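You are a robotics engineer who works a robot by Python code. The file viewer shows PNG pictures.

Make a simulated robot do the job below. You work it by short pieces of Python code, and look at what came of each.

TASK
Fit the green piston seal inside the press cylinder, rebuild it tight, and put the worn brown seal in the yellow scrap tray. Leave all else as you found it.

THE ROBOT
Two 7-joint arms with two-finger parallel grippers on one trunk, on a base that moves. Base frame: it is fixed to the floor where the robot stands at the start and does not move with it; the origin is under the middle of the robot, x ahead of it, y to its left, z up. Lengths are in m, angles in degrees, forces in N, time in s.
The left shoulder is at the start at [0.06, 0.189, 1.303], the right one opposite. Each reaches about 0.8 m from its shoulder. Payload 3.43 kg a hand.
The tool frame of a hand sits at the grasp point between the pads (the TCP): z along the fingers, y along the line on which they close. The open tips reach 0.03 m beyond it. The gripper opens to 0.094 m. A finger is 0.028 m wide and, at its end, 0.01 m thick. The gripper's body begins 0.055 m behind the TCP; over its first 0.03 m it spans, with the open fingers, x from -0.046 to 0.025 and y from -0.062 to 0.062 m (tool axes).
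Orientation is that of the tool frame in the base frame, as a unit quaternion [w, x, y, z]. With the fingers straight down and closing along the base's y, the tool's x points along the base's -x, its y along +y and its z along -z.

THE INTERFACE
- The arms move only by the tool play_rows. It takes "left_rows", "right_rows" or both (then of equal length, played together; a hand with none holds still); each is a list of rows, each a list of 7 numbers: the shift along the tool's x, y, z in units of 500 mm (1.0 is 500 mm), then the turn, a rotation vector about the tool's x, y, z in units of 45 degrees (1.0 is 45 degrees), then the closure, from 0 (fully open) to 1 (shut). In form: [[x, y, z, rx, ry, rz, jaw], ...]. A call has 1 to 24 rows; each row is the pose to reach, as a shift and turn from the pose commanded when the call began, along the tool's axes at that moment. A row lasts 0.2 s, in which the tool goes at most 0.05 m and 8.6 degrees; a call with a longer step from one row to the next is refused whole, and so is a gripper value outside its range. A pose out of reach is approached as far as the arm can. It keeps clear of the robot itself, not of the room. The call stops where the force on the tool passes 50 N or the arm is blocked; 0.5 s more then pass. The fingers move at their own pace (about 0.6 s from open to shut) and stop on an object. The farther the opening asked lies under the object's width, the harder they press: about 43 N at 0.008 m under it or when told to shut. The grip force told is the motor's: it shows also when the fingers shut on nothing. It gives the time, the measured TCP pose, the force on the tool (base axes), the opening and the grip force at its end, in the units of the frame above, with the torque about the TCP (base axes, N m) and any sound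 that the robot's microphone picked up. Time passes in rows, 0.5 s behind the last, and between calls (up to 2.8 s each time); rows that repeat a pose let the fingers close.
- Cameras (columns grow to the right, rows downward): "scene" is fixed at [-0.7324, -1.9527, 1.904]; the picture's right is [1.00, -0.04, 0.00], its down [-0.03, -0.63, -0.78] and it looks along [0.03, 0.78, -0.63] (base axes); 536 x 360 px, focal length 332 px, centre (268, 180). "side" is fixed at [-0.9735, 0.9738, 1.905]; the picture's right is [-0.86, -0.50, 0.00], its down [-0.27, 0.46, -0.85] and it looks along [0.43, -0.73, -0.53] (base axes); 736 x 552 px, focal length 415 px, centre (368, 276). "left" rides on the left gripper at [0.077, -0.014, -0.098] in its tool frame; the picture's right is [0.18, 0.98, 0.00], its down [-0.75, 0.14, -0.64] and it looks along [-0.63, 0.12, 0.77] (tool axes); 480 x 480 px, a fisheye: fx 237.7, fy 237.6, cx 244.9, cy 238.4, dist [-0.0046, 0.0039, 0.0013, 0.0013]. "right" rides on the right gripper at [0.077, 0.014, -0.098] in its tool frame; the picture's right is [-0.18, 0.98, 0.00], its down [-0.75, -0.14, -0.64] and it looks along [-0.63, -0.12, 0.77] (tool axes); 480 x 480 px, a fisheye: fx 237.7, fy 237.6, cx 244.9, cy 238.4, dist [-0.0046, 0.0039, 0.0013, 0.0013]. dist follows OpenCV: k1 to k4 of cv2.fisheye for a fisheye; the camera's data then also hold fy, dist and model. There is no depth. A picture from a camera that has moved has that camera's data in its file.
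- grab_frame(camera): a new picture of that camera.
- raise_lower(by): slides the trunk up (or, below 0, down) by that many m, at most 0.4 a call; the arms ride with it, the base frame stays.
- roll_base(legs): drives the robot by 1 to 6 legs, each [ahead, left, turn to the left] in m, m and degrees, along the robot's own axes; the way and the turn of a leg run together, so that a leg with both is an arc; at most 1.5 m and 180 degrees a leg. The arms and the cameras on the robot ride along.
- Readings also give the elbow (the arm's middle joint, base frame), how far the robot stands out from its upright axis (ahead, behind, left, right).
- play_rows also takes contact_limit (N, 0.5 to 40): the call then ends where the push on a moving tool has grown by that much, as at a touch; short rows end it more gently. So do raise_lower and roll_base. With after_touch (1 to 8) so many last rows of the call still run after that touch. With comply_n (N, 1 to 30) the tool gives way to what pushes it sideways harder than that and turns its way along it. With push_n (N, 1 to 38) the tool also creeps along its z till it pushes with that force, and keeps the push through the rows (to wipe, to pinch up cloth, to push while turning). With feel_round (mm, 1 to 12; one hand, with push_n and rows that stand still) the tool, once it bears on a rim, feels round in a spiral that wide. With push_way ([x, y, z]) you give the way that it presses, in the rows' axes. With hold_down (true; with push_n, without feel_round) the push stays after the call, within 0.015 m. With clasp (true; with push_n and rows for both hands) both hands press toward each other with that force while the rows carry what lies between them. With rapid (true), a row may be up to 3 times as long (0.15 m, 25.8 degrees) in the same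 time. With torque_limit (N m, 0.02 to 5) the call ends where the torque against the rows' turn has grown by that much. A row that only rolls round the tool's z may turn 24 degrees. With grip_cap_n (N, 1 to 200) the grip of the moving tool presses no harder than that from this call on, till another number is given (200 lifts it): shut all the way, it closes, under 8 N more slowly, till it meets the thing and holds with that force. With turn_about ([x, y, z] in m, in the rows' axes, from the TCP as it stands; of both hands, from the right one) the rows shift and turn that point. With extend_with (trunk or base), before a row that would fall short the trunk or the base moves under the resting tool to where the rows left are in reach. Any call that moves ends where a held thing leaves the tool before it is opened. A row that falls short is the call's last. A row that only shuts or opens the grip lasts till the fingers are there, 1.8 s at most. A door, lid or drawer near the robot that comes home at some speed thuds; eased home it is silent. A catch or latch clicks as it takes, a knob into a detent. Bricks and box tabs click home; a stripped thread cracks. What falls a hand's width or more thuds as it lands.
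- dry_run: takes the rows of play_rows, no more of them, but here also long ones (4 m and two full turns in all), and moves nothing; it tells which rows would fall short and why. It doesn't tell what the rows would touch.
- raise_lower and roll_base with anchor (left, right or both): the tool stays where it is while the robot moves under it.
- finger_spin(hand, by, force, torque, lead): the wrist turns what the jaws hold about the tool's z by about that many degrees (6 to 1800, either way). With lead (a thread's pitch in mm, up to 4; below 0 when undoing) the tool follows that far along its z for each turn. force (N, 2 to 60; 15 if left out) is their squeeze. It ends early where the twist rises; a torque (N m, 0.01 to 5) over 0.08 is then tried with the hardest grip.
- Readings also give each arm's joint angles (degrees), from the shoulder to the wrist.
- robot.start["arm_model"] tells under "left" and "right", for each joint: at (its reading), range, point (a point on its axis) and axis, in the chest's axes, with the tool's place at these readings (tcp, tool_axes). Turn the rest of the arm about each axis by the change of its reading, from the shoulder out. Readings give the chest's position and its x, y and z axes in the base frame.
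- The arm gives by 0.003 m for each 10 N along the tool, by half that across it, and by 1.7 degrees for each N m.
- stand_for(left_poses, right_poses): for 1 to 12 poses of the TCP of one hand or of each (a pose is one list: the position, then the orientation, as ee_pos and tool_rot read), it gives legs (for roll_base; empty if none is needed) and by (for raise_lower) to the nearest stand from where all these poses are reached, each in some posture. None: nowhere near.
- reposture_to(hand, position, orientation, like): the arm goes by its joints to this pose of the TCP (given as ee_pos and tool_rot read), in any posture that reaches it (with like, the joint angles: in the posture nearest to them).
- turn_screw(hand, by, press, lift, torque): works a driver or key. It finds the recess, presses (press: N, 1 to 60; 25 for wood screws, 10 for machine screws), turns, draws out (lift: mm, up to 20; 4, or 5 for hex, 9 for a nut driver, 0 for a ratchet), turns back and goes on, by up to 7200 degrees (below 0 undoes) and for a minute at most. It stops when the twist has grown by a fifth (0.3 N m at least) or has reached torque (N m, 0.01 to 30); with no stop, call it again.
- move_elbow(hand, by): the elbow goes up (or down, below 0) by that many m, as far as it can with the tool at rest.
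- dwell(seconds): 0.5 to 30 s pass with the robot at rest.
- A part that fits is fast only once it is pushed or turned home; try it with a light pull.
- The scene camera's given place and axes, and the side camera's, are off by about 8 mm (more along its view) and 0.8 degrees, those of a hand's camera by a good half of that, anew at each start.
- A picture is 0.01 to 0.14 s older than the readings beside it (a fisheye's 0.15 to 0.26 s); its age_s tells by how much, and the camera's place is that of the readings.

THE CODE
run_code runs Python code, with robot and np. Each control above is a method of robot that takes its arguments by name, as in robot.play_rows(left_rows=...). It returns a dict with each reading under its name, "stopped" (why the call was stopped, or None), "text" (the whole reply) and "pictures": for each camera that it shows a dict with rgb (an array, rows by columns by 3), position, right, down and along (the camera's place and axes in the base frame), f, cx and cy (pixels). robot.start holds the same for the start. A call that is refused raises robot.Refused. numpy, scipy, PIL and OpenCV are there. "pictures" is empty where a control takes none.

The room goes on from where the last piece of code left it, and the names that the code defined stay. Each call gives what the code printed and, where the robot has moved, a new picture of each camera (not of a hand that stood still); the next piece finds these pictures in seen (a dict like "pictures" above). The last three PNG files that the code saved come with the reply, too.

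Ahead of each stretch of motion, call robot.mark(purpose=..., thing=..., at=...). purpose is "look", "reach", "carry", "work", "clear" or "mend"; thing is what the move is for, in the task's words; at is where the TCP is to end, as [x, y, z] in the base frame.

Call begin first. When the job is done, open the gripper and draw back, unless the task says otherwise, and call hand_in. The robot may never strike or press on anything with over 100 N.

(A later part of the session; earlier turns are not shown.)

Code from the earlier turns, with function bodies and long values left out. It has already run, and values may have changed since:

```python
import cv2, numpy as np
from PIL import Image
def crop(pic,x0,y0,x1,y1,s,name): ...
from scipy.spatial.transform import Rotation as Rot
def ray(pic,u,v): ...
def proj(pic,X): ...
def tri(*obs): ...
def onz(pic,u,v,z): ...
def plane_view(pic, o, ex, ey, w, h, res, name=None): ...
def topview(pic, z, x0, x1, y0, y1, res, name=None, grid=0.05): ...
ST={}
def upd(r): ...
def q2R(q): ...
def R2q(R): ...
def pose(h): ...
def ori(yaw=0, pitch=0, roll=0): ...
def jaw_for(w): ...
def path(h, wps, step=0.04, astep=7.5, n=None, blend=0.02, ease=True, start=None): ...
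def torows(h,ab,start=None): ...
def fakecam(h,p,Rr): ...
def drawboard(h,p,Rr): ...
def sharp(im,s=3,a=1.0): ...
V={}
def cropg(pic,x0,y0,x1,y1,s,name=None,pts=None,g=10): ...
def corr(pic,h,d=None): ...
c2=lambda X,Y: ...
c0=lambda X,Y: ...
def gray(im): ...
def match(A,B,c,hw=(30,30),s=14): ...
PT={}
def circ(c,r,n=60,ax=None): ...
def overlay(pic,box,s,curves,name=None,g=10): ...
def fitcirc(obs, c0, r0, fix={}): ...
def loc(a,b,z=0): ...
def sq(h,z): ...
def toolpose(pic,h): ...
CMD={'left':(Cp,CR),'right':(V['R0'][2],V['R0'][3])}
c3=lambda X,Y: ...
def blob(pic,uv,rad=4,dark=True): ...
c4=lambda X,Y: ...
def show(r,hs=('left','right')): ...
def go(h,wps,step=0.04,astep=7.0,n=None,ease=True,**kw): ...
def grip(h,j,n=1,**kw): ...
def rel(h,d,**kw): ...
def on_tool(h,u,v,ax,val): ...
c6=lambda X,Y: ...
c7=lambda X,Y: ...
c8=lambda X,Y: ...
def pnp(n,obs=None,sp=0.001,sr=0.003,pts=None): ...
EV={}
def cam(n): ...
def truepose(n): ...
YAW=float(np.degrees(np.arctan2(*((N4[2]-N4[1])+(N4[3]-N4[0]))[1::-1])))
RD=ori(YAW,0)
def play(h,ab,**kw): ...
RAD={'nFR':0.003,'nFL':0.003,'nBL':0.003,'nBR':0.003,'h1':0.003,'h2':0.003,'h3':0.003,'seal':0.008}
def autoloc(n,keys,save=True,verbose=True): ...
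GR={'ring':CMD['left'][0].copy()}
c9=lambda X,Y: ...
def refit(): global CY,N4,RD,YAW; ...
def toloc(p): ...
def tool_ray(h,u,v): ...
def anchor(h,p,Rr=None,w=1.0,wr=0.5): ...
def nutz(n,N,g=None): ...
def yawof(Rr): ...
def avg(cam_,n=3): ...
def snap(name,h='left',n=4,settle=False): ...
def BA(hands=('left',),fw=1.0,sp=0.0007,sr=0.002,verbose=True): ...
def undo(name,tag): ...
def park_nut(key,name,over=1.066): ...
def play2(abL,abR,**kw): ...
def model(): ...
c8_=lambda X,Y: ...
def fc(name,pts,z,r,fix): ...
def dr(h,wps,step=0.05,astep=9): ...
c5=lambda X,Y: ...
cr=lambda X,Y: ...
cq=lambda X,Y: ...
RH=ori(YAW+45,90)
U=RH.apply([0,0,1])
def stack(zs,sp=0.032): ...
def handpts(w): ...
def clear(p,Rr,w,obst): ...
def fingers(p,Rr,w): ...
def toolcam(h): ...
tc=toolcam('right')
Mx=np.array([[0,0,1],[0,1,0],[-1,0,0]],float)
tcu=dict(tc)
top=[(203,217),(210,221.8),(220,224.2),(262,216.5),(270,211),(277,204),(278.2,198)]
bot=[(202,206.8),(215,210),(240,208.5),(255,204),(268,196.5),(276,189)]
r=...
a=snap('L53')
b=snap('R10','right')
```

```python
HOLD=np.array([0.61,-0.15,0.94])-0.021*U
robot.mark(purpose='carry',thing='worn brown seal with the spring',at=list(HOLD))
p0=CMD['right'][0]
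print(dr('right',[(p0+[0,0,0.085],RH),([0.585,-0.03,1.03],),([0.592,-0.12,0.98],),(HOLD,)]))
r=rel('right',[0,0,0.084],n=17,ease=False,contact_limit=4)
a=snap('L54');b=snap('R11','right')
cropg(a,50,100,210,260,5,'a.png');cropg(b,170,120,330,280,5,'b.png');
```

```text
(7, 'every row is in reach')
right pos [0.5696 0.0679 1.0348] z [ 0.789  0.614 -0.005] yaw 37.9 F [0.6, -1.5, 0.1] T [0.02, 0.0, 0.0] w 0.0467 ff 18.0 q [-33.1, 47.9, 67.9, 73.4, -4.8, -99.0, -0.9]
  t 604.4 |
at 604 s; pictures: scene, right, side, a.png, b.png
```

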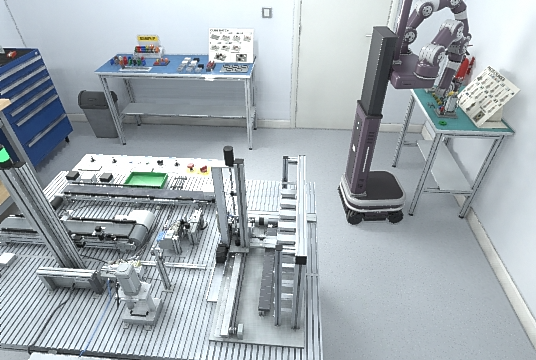

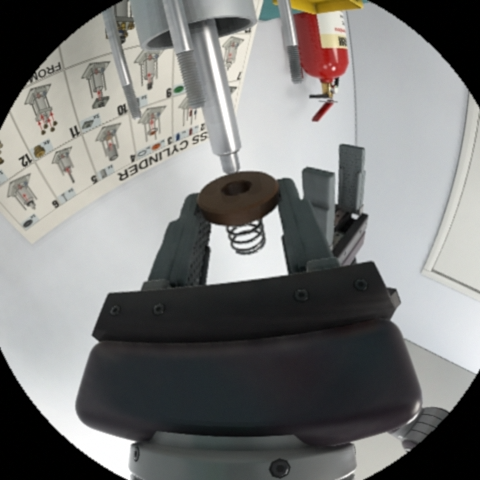

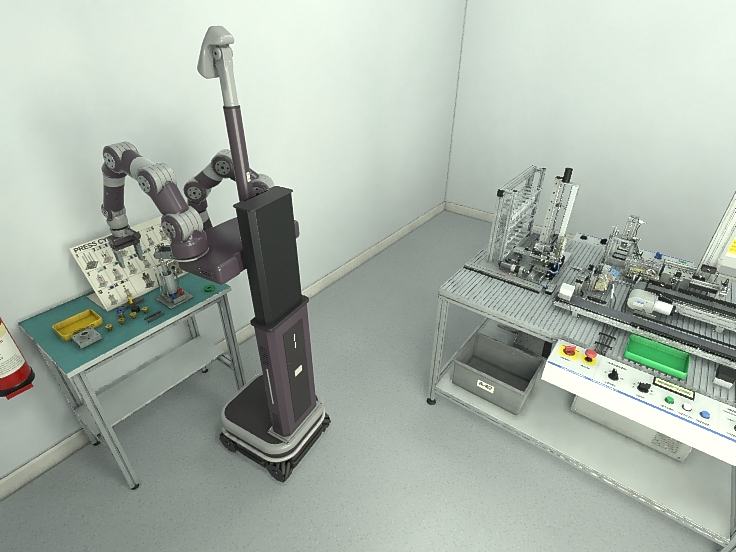

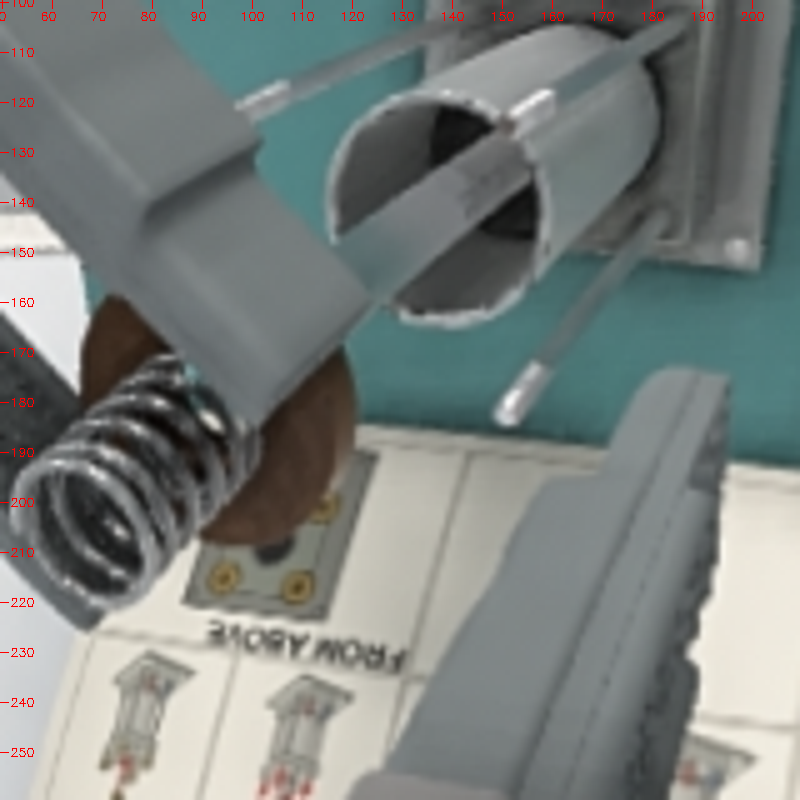

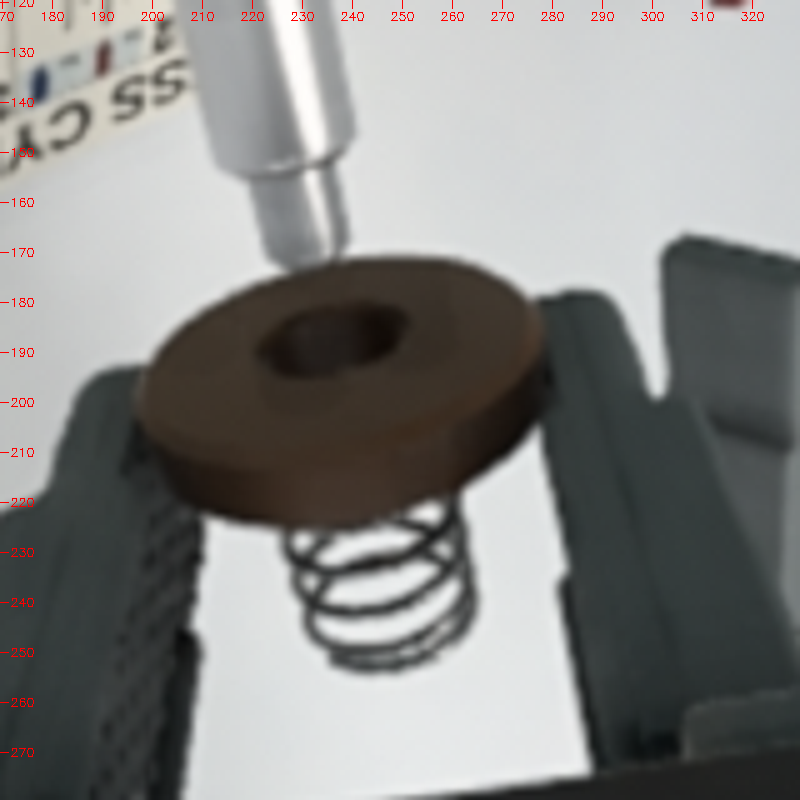

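```python
print(ST.get('time_s'),CMD['right'][0],CMD['left'][0])
p0=CMD['right'][0]
r=go('right',[(p0+[0.002,-0.012,0.002],),([0.585,-0.03,1.03],),([0.592,-0.12,0.98],),(HOLD,)],step=0.018)
b=snap('R12','right');a=snap('L55')
cropg(b,170,120,330,280,4,'b.png');
```

```text
604.4 [0.57008904 0.06705862 1.0355    ] [0.59247724 0.19929865 1.07      ]
right pos [ 0.5915 -0.1635  0.9404] z [ 0.789  0.615 -0.004] yaw 37.9 F [0.3, 0.5, -0.3] T [-0.02, 0.04, 0.0] w 0.0467 ff 16.6 q [24.4, 72.8, 61.6, 52.7, -62.4, -93.2, -6.4]
  t 608.6 |
at 609 s; pictures: scene, right, side, b.png
```

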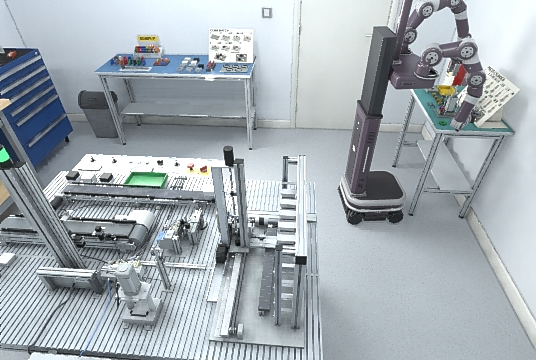

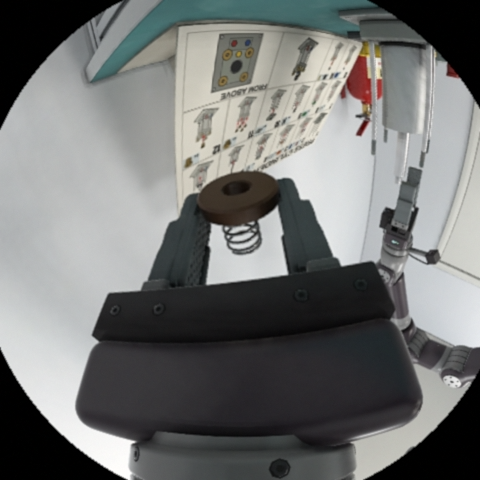

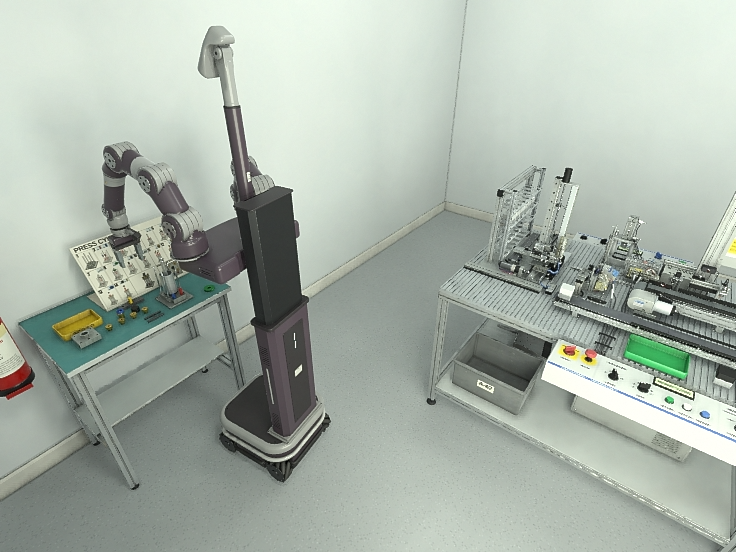

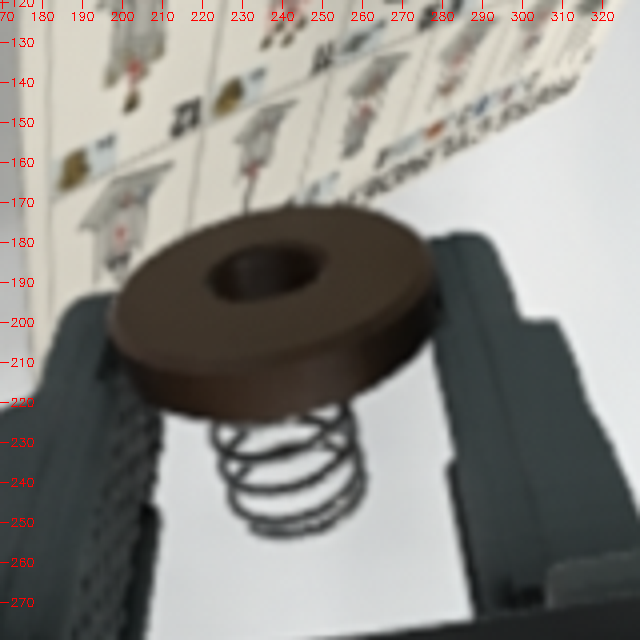

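```python
GS=PT['seal'].copy()
robot.mark(purpose='reach',thing='green piston seal',at=[GS[0],GS[1],0.8335])
wps=[([0.53,0.10,1.07],RD,jaw_for(0.066)),([0.497,-0.02,1.04],),([GS[0],GS[1],0.97],),([GS[0],GS[1],0.862],)]
t=dr('left',wps+[([GS[0],GS[1],0.833],)]);print(t)
if t[1].startswith('every'):
    r=go('left',wps,step=0.04)
    a=snap('L56',settle=True);b=snap('R13','right')
    overlay(cam('L56'),(170,120,330,260),5,[circ(GS,0.0245),circ(GS,0.0087)],'a.png');cropg(b,190,160,300,270,4,'b.png')
```

```text
(10, 'every row is in reach')
left pos [ 0.4938 -0.0507  0.8629] z [-0.002  0.    -1.   ] yaw -7.1 F [0.8, 0.4, -0.5] T [0.01, 0.02, 0.03] w 0.0656 ff 0.2 q [-40.1, 58.9, 39.4, 71.4, -0.4, 10.2, 33.2]
  t 612.1 |
at 613 s; pictures: scene, right, left, side, a.png, b.png
```

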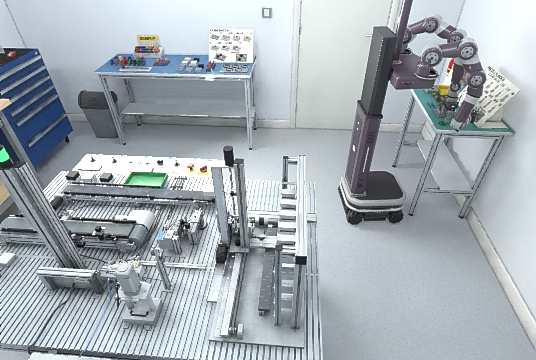

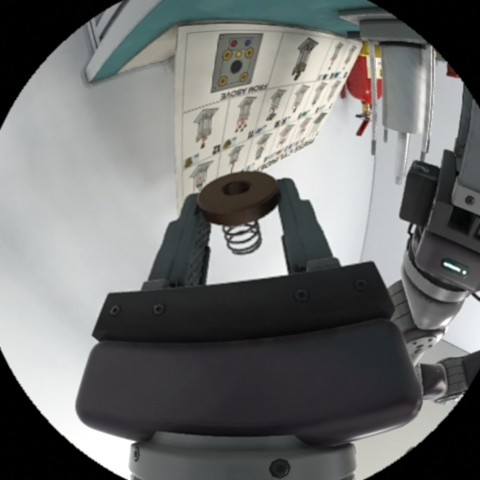

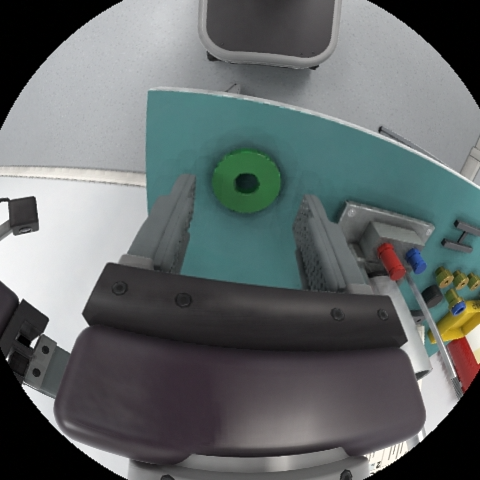

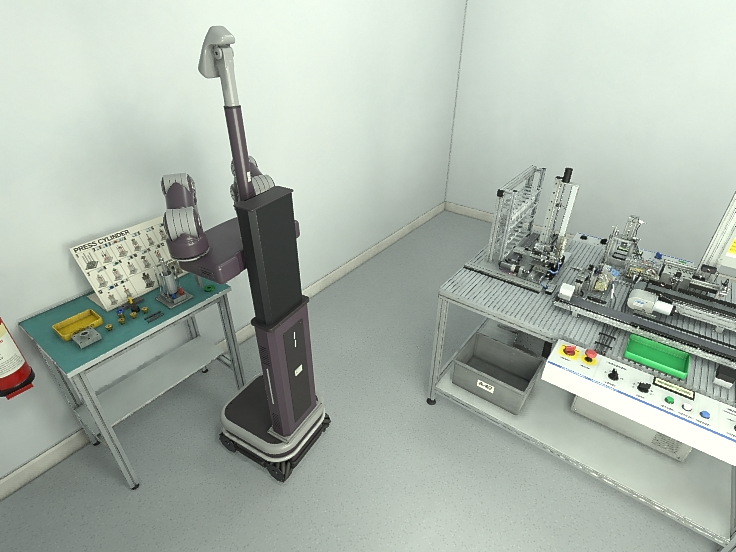

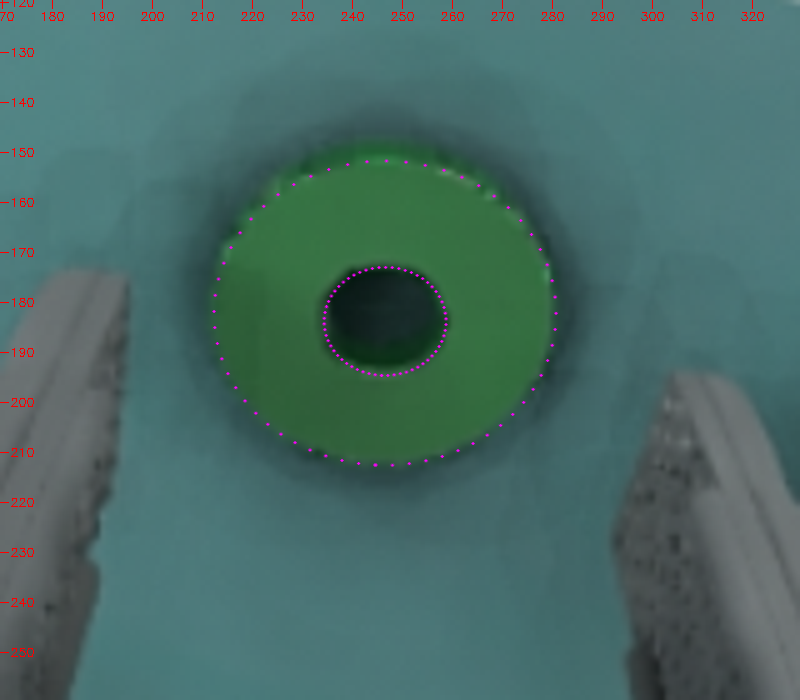

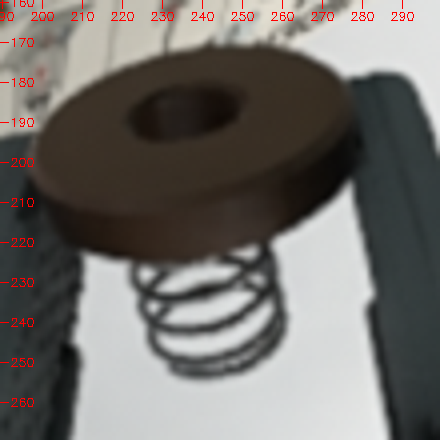

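```python
pt,Rt=toolpose(V['L56'][1],'left');zt=(pt[2]+pose('left')[0][2])/2-GS[2]
q=on_tool('left',246.6,183.7,2,zt);print(pt,q)
d=RD.apply([q[0],q[1],0]);p0=CMD['left'][0]
r=go('left',[(p0+d+[0,0,-0.012],RD,jaw_for(0.060)),(p0+d+[0,0,-(zt-0.0280)],RD,jaw_for(0.060))],n=7,ease=False,contact_limit=4)
if r['stopped']: r=rel('left',[0,0,0.002],n=1)
r=grip('left',1.0,n=2,grip_cap_n=18)
robot.mark(purpose='carry',thing='green piston seal',at=list(loc(0,0,0.963)))
p0=CMD['left'][0]
r=go('left',[(p0+[0,0,0.05],RD),([0.50,-0.04,1.0],),([0.55,0.03,1.06],),(loc(0,0,1.06),),(loc(0,0,1.048),)],step=0.035)
a=snap('L57',settle=True);b=snap('R14','right');autoloc('L57',['h1','h3','pFL','pBR','pFR'],save=False)
def model(): return [circ(loc(0,0,z),r) for z,r in[(1.0045,0.005),(0.9915,0.008),(0.929,0.0283)]]+[circ(loc(a_,b_,0.9618),0.003) for a_ in(-.03,.03) for b_ in(-.03,.03)]
overlay(cam('L57'),(180,110,320,260),6,model(),'a.png');cropg(b,370,100,470,240,6,'b.png');
```

```text
[ 0.49401601 -0.05082578  0.86177405] [-4.03199584e-05 -3.44622221e-04  5.65176849e-02]
left pos [ 0.4947 -0.0509  0.8333] z [-0.004  0.004 -1.   ] yaw -7.2 F [0.2, -0.8, -0.3] T [-0.02, -0.05, 0.01] w 0.0598 ff 0.0 q [-40.1, 65.3, 38.2, 66.5, -0.5, 10.2, 33.3]
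  t 614.4 | 
left pos [ 0.4951 -0.051   0.8333] z [ 0.     0.002 -1.   ] yaw -7.2 F [0.5, 0.0, -0.2] T [0.0, 0.02, 0.0] w 0.0479 ff 15.6 q [-40.0, 65.2, 38.2, 66.7, -0.5, 9.8, 33.2]
  t 615.5 | 
left pos [0.589  0.0794 1.0492] z [ 0.     0.002 -1.   ] yaw -7.2 F [-0.8, -0.5, -1.0] T [0.0, -0.04, -0.01] w 0.0479 ff 15.5 q [-16.2, 30.1, 34.1, 88.6, -0.1, 27.0, 9.0]
  t 618.2 | 
L57 true [0.5884 0.0781 1.0488] minus CMD mm [ 1.  -0.9  0.8] rot [ 0.12 -0.01  0.03] res 6.86
at 619 s; pictures: scene, right, left, side, a.png, b.png
```

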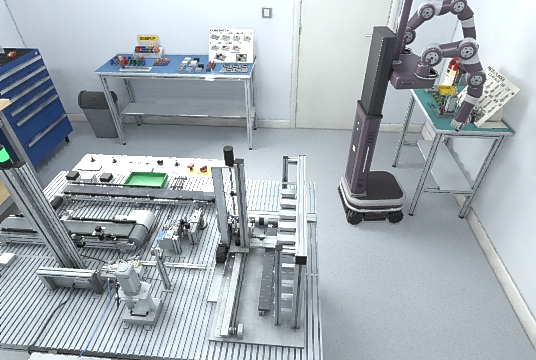

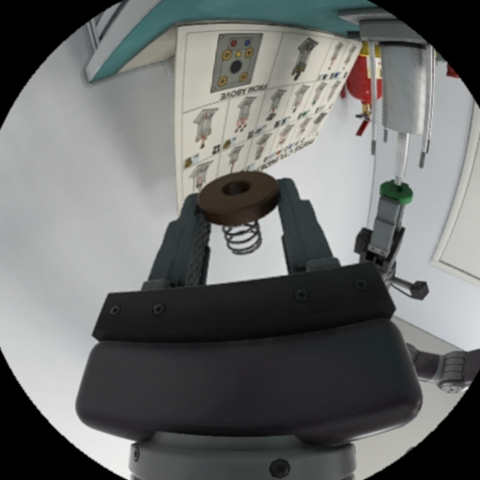

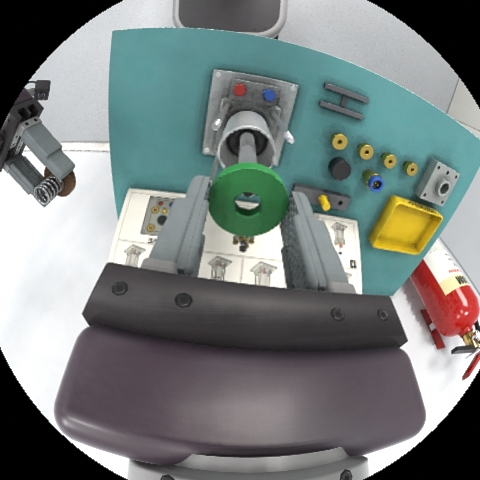

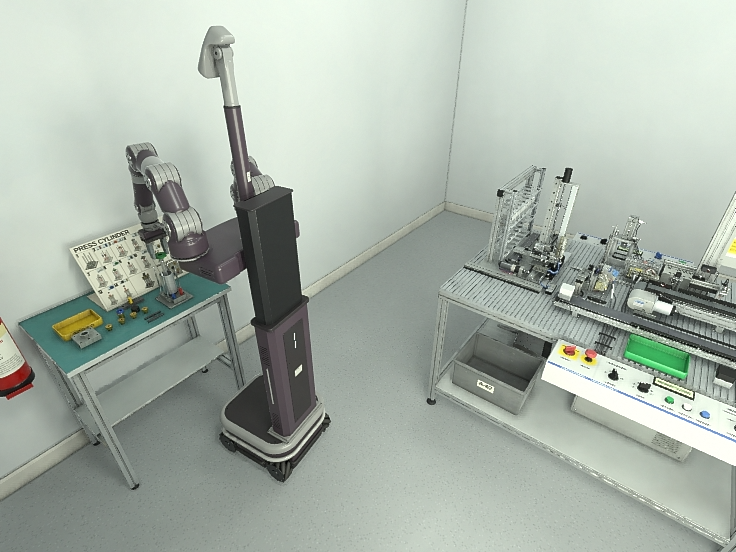

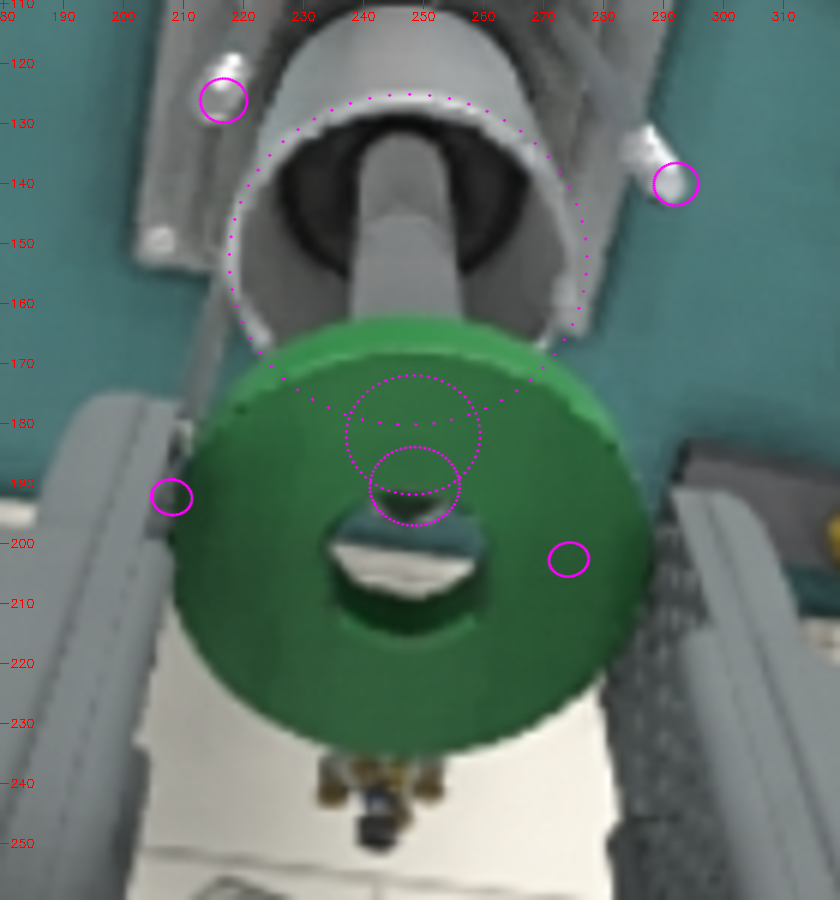

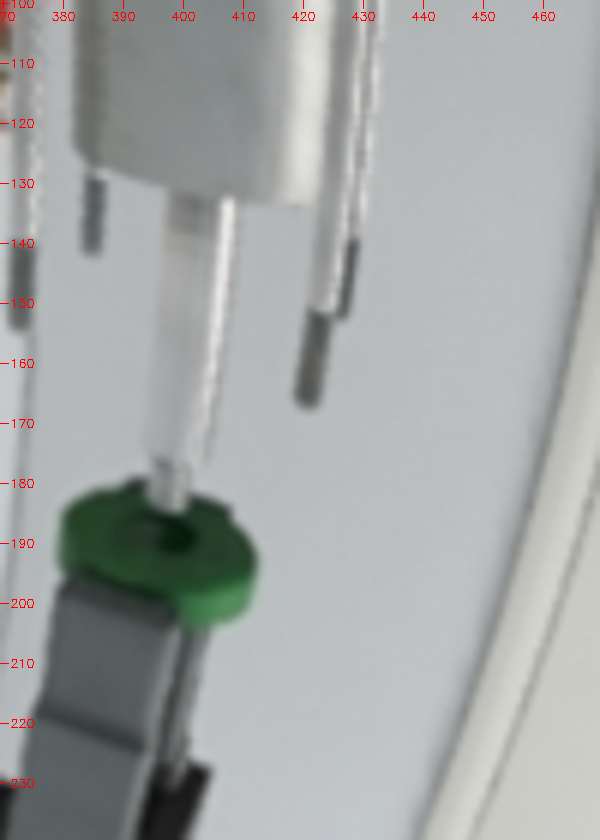

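```python
def toolcam_up(h):
    tc=toolcam(h);M=np.diag([-1.,1,-1]);d=dict(tc)
    for k_ in('position','right','down','along'): d[k_]=M@tc[k_]
    return d   # axes as the base's when the fingers point down at yaw 0
TL_=toolcam_up('left')
f,e=fitcirc([(TL_,[(208.2,200),(215,222.3),(230,232.5),(248,235.3),(270,229.8),(288,203),(248,168.5),(225,175),(272,177)])],[0,0,-0.028],0.0245,{'r':0.0245});print(f,e)
ob={k_:blob(V['L57'][1],proj(cam('L57'),PT[k_]),4) for k_ in('h3','pFL','pBR','pFR')};ob.update(tFR=(215.9,126.4),tFL=(291.0,140.0),bR=blob(V['L57'][1],proj(cam('L57'),PT['bR']),3,dark=False))
s=pnp('L57',ob);p,Rr=truepose('L57');print(p,np.round(s.fun[:-6]*0.4,1),p-CMD['left'][0])
anchor('left',p,Rr,w=0.85,wr=0.5)
offs=Rot.from_euler('z',YAW,degrees=True).apply([f[0],f[1],0])
T=loc(0,0,0)-offs;print(offs)
r=go('left',[([T[0],T[1],1.040],RD),([T[0],T[1],1.005],RD)],n=10,ease=False,contact_limit=3)
a=snap('L58');overlay(cam('L58'),(180,110,320,260),5,model(),'a.png');
```

```text
[ 0.00098344  0.00035657 -0.02850164  0.0245    ] 0.5509383399224779
[0.58833741 0.07861103 1.04806826] [ 0.1 -0.2  0.2 -0.  -0.2  0.1 -0.1  0.1  0.  -0.2  0.   0.1 -0.1  0.3] [ 9.24979783e-04 -3.78240030e-04  6.82577453e-05]
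[0.00102027 0.00023096 0.        ]
left pos [0.5872 0.0811 1.0053] z [-0.002  0.    -1.   ] yaw -7.2 F [-0.1, -0.4, 0.4] T [0.0, 0.0, 0.0] w 0.0479 ff 15.7 q [-16.0, 36.2, 36.0, 85.4, -0.1, 22.2, 8.8]
  t 621.1 |
at 621 s; pictures: scene, left, side, a.png
```

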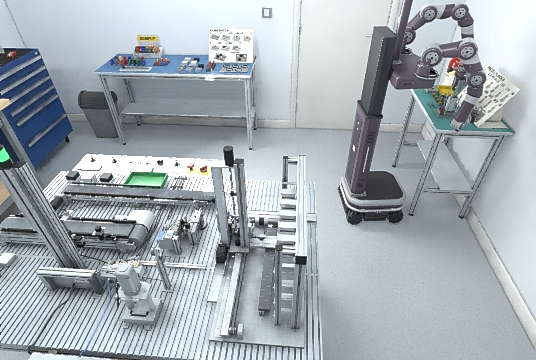

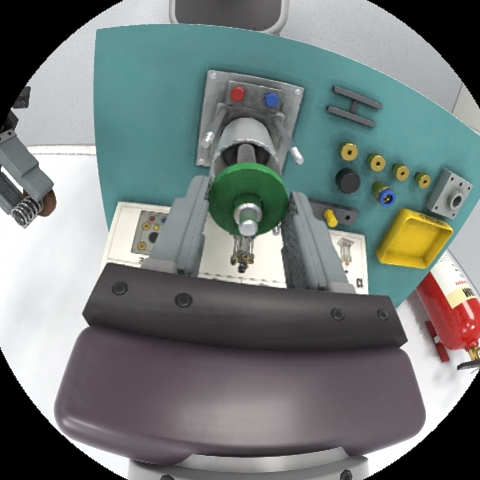

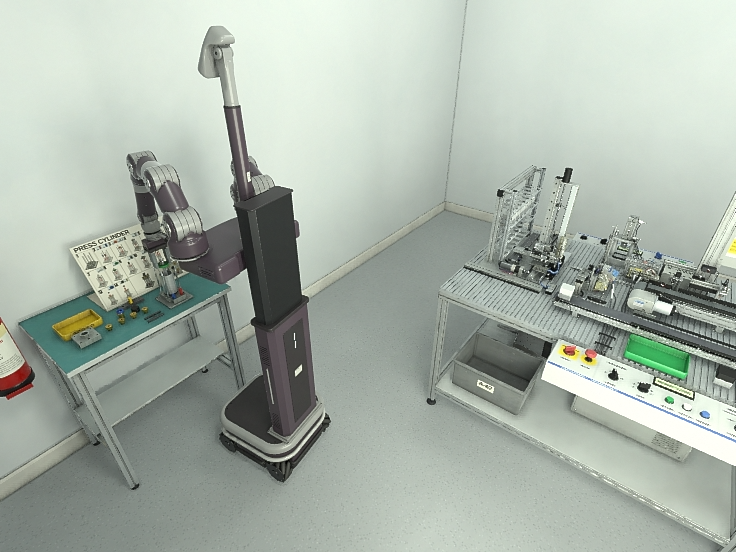

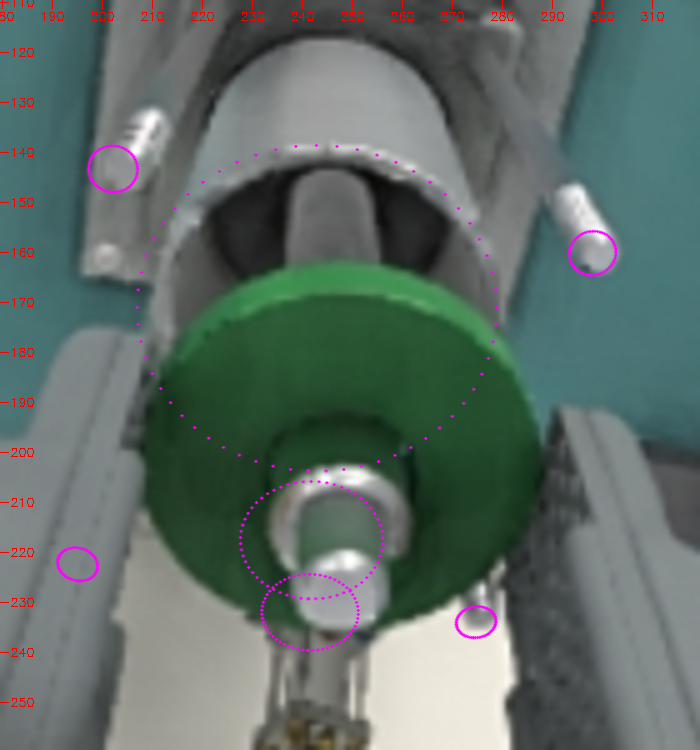

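```python
def locate(n,keys=('h1','h3','pFL','pBR','pFR','pBL'),extra={},tol=2.5):
    EV.pop(n,None);c=cam(n);ob=dict(extra)
    for k_ in keys:
        g=proj(c,PT[k_]);rr=RAD[k_]*238/np.linalg.norm(PT[k_]-c['position'])
        if 10<g[0]<470 and 10<g[1]<290:
            try: ob[k_]=blob(V[n][1],g,int(round(rr*1.3+1.5)))
            except Exception: pass
    while True:
        s=pnp(n,ob);e=np.linalg.norm(s.fun[:-6].reshape(-1,2)*0.4,axis=1)
        if e.max()<1.0 or len(ob)<=3: break
        ob.pop(list(ob)[int(e.argmax())])
    p,Rr=truepose(n);h=V[n][0]
    print(n,'true',np.round(p,4),'loc',np.round(toloc(p)[:2]*1000,1),'minus CMD mm',np.round((p-CMD[h][0])*1000,1),'rot',np.round((Rr*CMD[h][1].inv()).as_rotvec(degrees=True),2),'res',round(float(e.max()),2),list(ob))
    return p,Rr
p,Rr=locate('L58',extra=dict(tFR=(203.0,143.2),tFL=(297.6,159.8)))
dv=(T-p);dv[2]=0;print(dv)
p0=CMD['left'][0]
r=go('left',[(p0+0.85*dv+[0,0,-0.012],),(p0+0.85*dv+[0,0,0.970-p[2]],)],step=0.012)
a=snap('L59',settle=True);b=snap('R15','right');overlay(cam('L59'),(170,110,330,260),5,model(),'a.png');cropg(b,370,100,450,200,6,'b.png');
```

```text
L58 true [0.5873 0.0819 1.0047] loc [-0.4  2.8] minus CMD mm [ 0.9  3.1 -0.3] rot [-0.04  0.12 -0.09] res 0.4 ['tFR', 'tFL', 'h3', 'pFL', 'pBR', 'pFR', 'pBL']
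[-0.0009396  -0.00310498  0.        ]
left pos [0.5849 0.0787 0.969 ] z [ 0.     0.002 -1.   ] yaw -7.2 F [0.6, 0.1, -0.2] T [0.0, 0.0, 0.01] w 0.0479 ff 15.5 q [-16.6, 41.7, 37.0, 82.0, -0.2, 19.2, 9.5]
  t 622.2 |
at 623 s; pictures: scene, left, side, a.png, b.png
```

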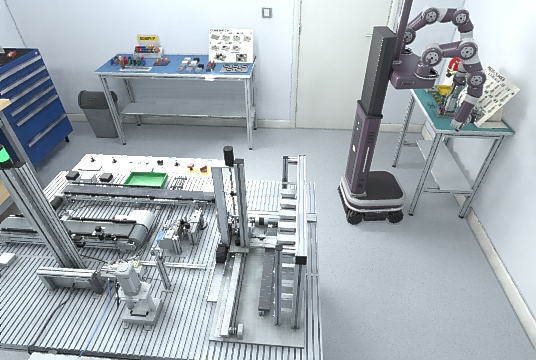

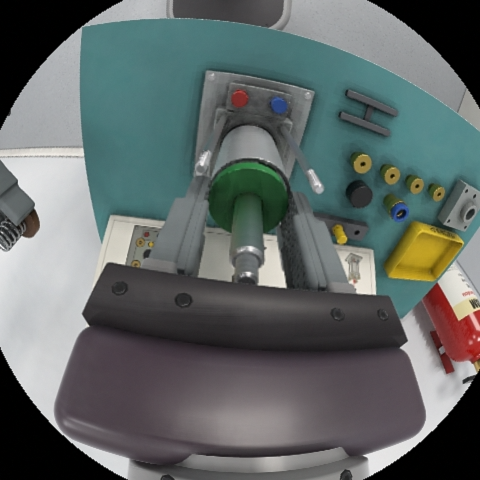

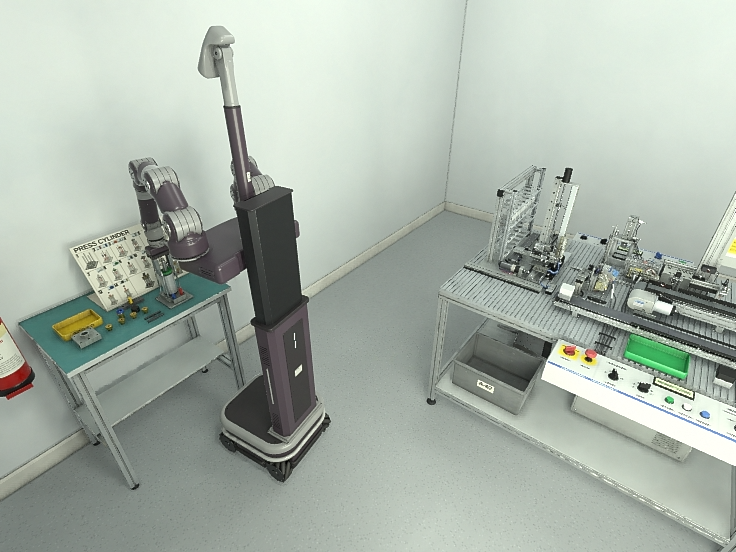

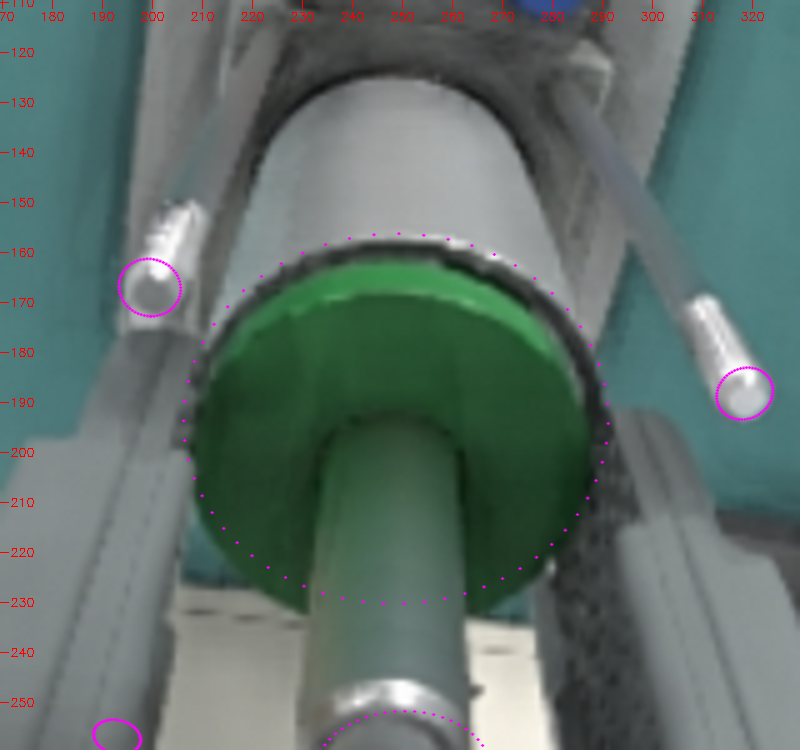

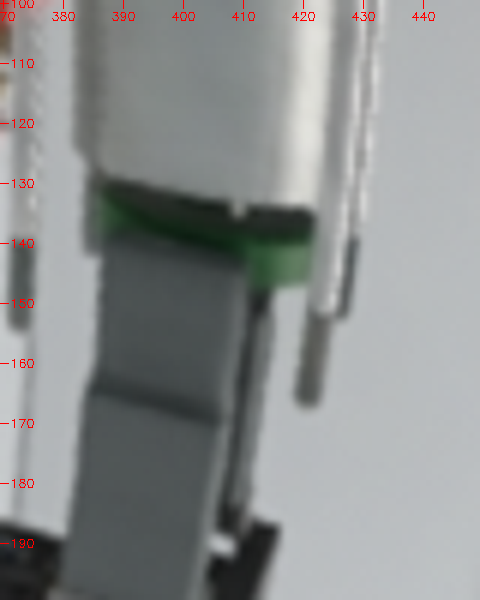

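```python
p,Rr=locate('L59',extra=dict(tFR=(199.6,167.3),tFL=(318.2,188.6)))
dv=(T-p);dv[2]=0;print(dv)
p0=CMD['left'][0]
r=go('left',[(p0+dv+[0,0,-0.001],),(p0+dv+[0,0,0.9618-p[2]],)],n=5,ease=False,contact_limit=3)
a=snap('L60');b=snap('R16','right');overlay(cam('L60'),(170,110,330,260),5,model(),'a.png');cropg(b,370,100,450,200,6,'b.png');
```

```text
L59 true [0.5858 0.0778 0.9691] loc [-1.5 -1.4] minus CMD mm [ 0.2  1.7 -1.2] rot [-0.02  0.05 -0.01] res 0.2 ['tFR', 'tFL', 'h3', 'pFL', 'pBR', 'pFR', 'pBL']
[0.00060425 0.0009504  0.        ]
left pos [0.5862 0.0776 0.9624] z [ 0.     0.002 -1.   ] yaw -7.2 F [0.5, 0.8, 0.9] T [0.04, -0.01, -0.04] w 0.0479 ff 15.5 q [-16.5, 43.0, 37.0, 81.1, -0.3, 18.8, 9.4]
  t 624.0 |
at 624 s; pictures: scene, left, side, a.png, b.png
```

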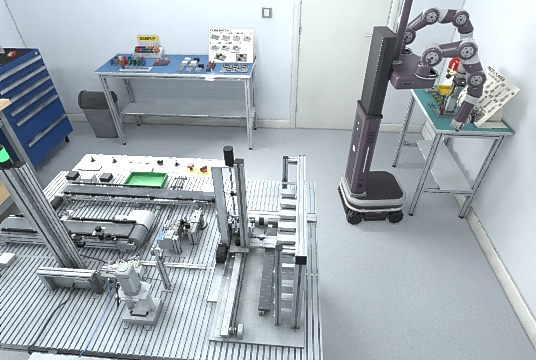

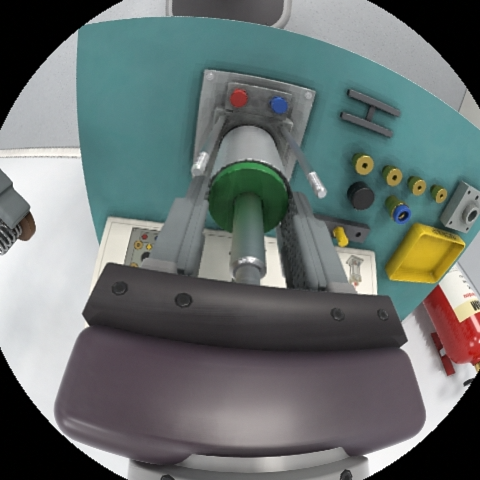

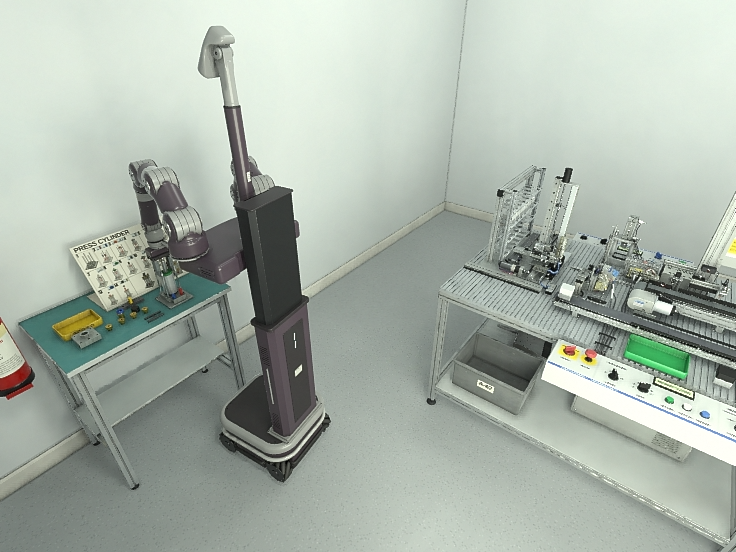

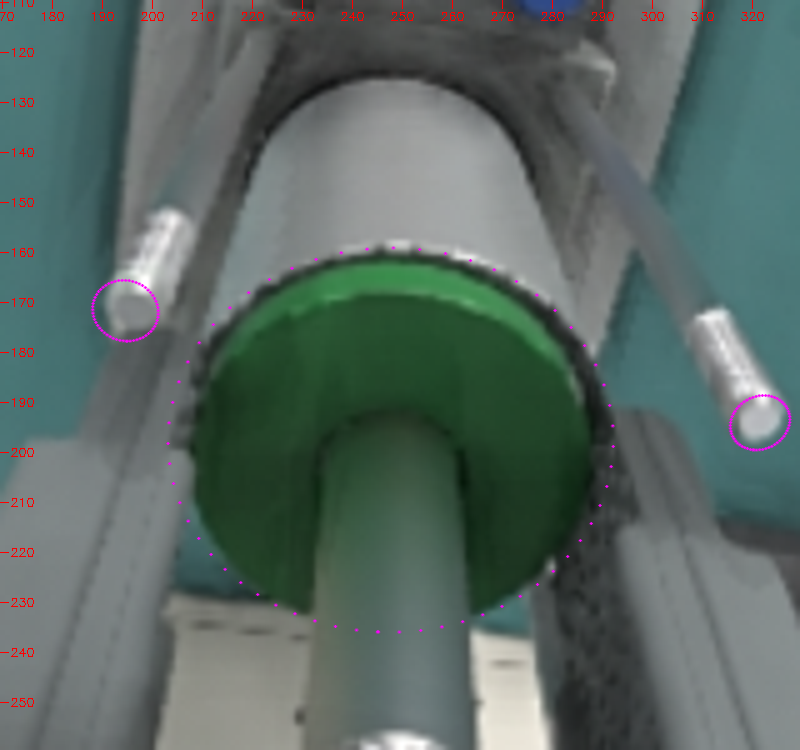

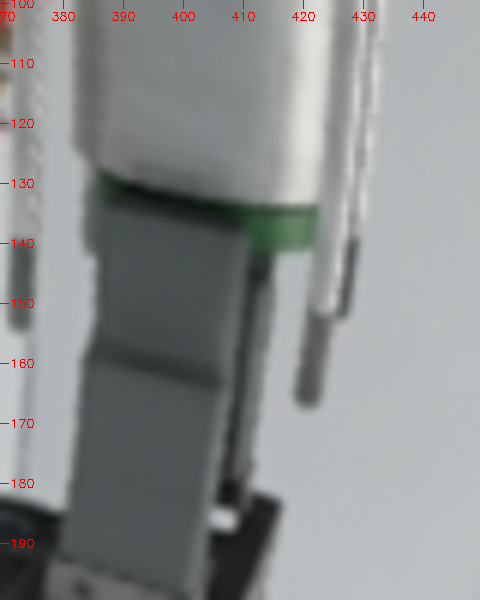

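```python
robot.mark(purpose='clear',thing='green piston seal',at=list(loc(0,0,1.045)))
r=grip('left',jaw_for(0.058),n=2)
a=snap('L61');cropg(a,170,110,330,260,4,'a.png')
r=go('left',[(loc(0,0,1.045),RD)],step=0.025)
a=snap('L62',settle=True);p,Rr=locate('L62')
im=overlay(cam('L62'),(200,105,300,205),8,[circ(loc(0,0,0.8876),0.0245,40)]);Image.fromarray((255*(im/255.)**0.6).astype(np.uint8)).save('b.png')
```

```text
left pos [0.5861 0.0773 0.9623] z [ 0.     0.002 -1.   ] yaw -7.2 F [0.4, -0.4, -0.3] T [0.02, 0.02, -0.01] w 0.0582 ff 0.2 q [-16.5, 43.1, 37.0, 81.0, -0.3, 18.9, 9.5]
  t 624.9 | 
left pos [0.5863 0.0788 1.0441] z [ 0.     0.002 -1.   ] yaw -7.2 F [0.5, -0.4, 0.7] T [-0.01, 0.05, 0.03] w 0.0582 ff 0.0 q [-16.3, 30.4, 34.4, 88.5, -0.2, 26.6, 9.2]
  t 626.4 | 
L62 true [0.5873 0.0791 1.0445] loc [-0.1  0.1] minus CMD mm [-0.1  0.1 -0.5] rot [-0.03  0.1   0.03] res 0.17 ['h3', 'pFL', 'pBR', 'pFR', 'pBL']
at 627 s; pictures: scene, left, side, a.png, b.png
```

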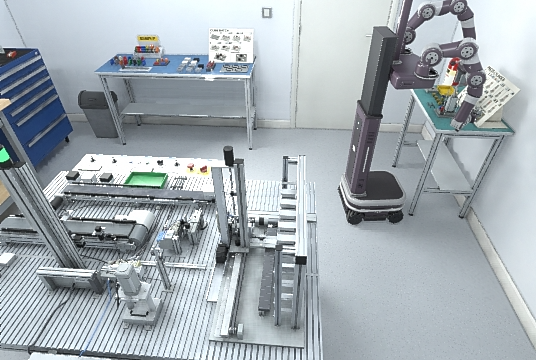

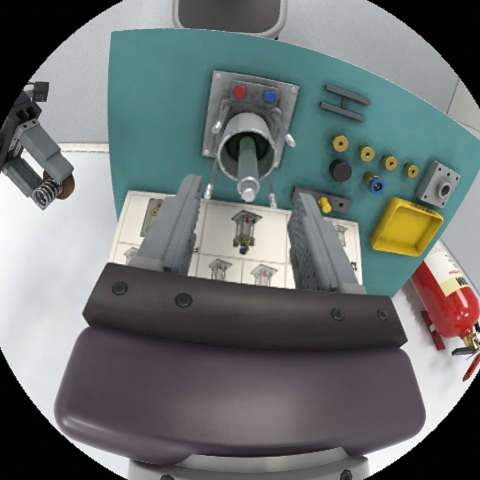

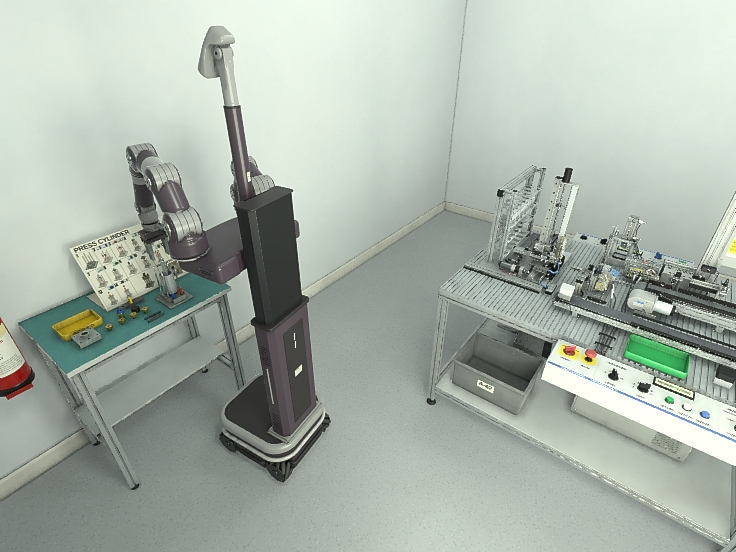

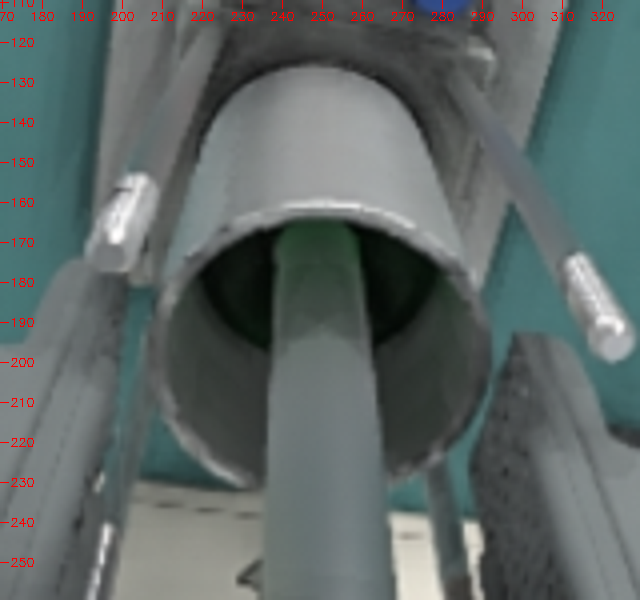

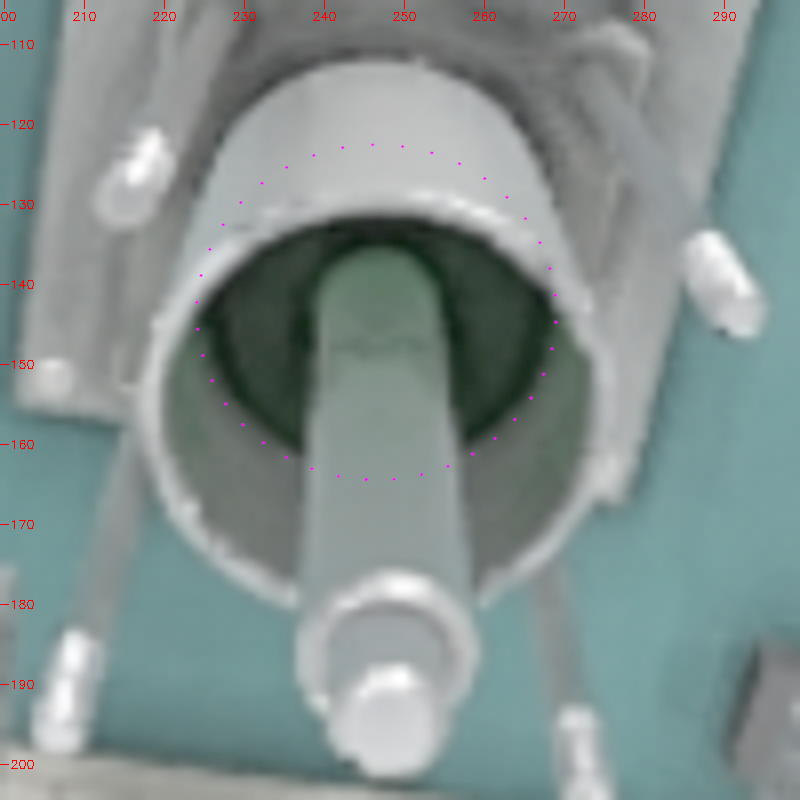

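```python
pr,Rrr=toolpose(V['R16'][1],'right');pr=(pr+pose('right')[0])/2
SP=pr+Rrr.apply([0.009-0.033,-0.0023,0.021]);print(SP)
RS=ori(-52)
robot.mark(purpose='reach',thing='spring of the press cylinder',at=[SP[0],SP[1],SP[2]+0.0215])
wps=[(loc(0,-0.03,1.055),RD,jaw_for(0.05)),([0.60,-0.10,1.045],ori(-42),jaw_for(0.04)),([SP[0],SP[1],1.03],RS),([SP[0],SP[1],1.01],RS)]
t=dr('left',wps+[([SP[0],SP[1],0.984],)]);print(t)
if t[1].startswith('every'):
    r=go('left',wps,step=0.035)
    a=snap('L63',settle=True);b=snap('R17','right')
    overlay(cam('L63'),(170,120,330,260),6,[circ(SP,0.0125),circ(SP-[0,0,0.033],0.0125)],'a.png');cropg(b,170,140,330,280,5,'b.png')
```

```text
[ 0.61008195 -0.152194    0.96461124]
(7, 'every row is in reach')
left pos [ 0.6106 -0.1504  1.0098] z [-0.003  0.004 -1.   ] yaw -52.3 F [0.5, 0.4, 0.0] T [0.01, -0.03, 0.01] w 0.0403 ff 0.1 q [-40.4, 61.8, 17.5, 53.5, -0.1, 47.4, -11.9]
  t 630.3 |
at 631 s; pictures: scene, right, left, side, a.png, b.png
```

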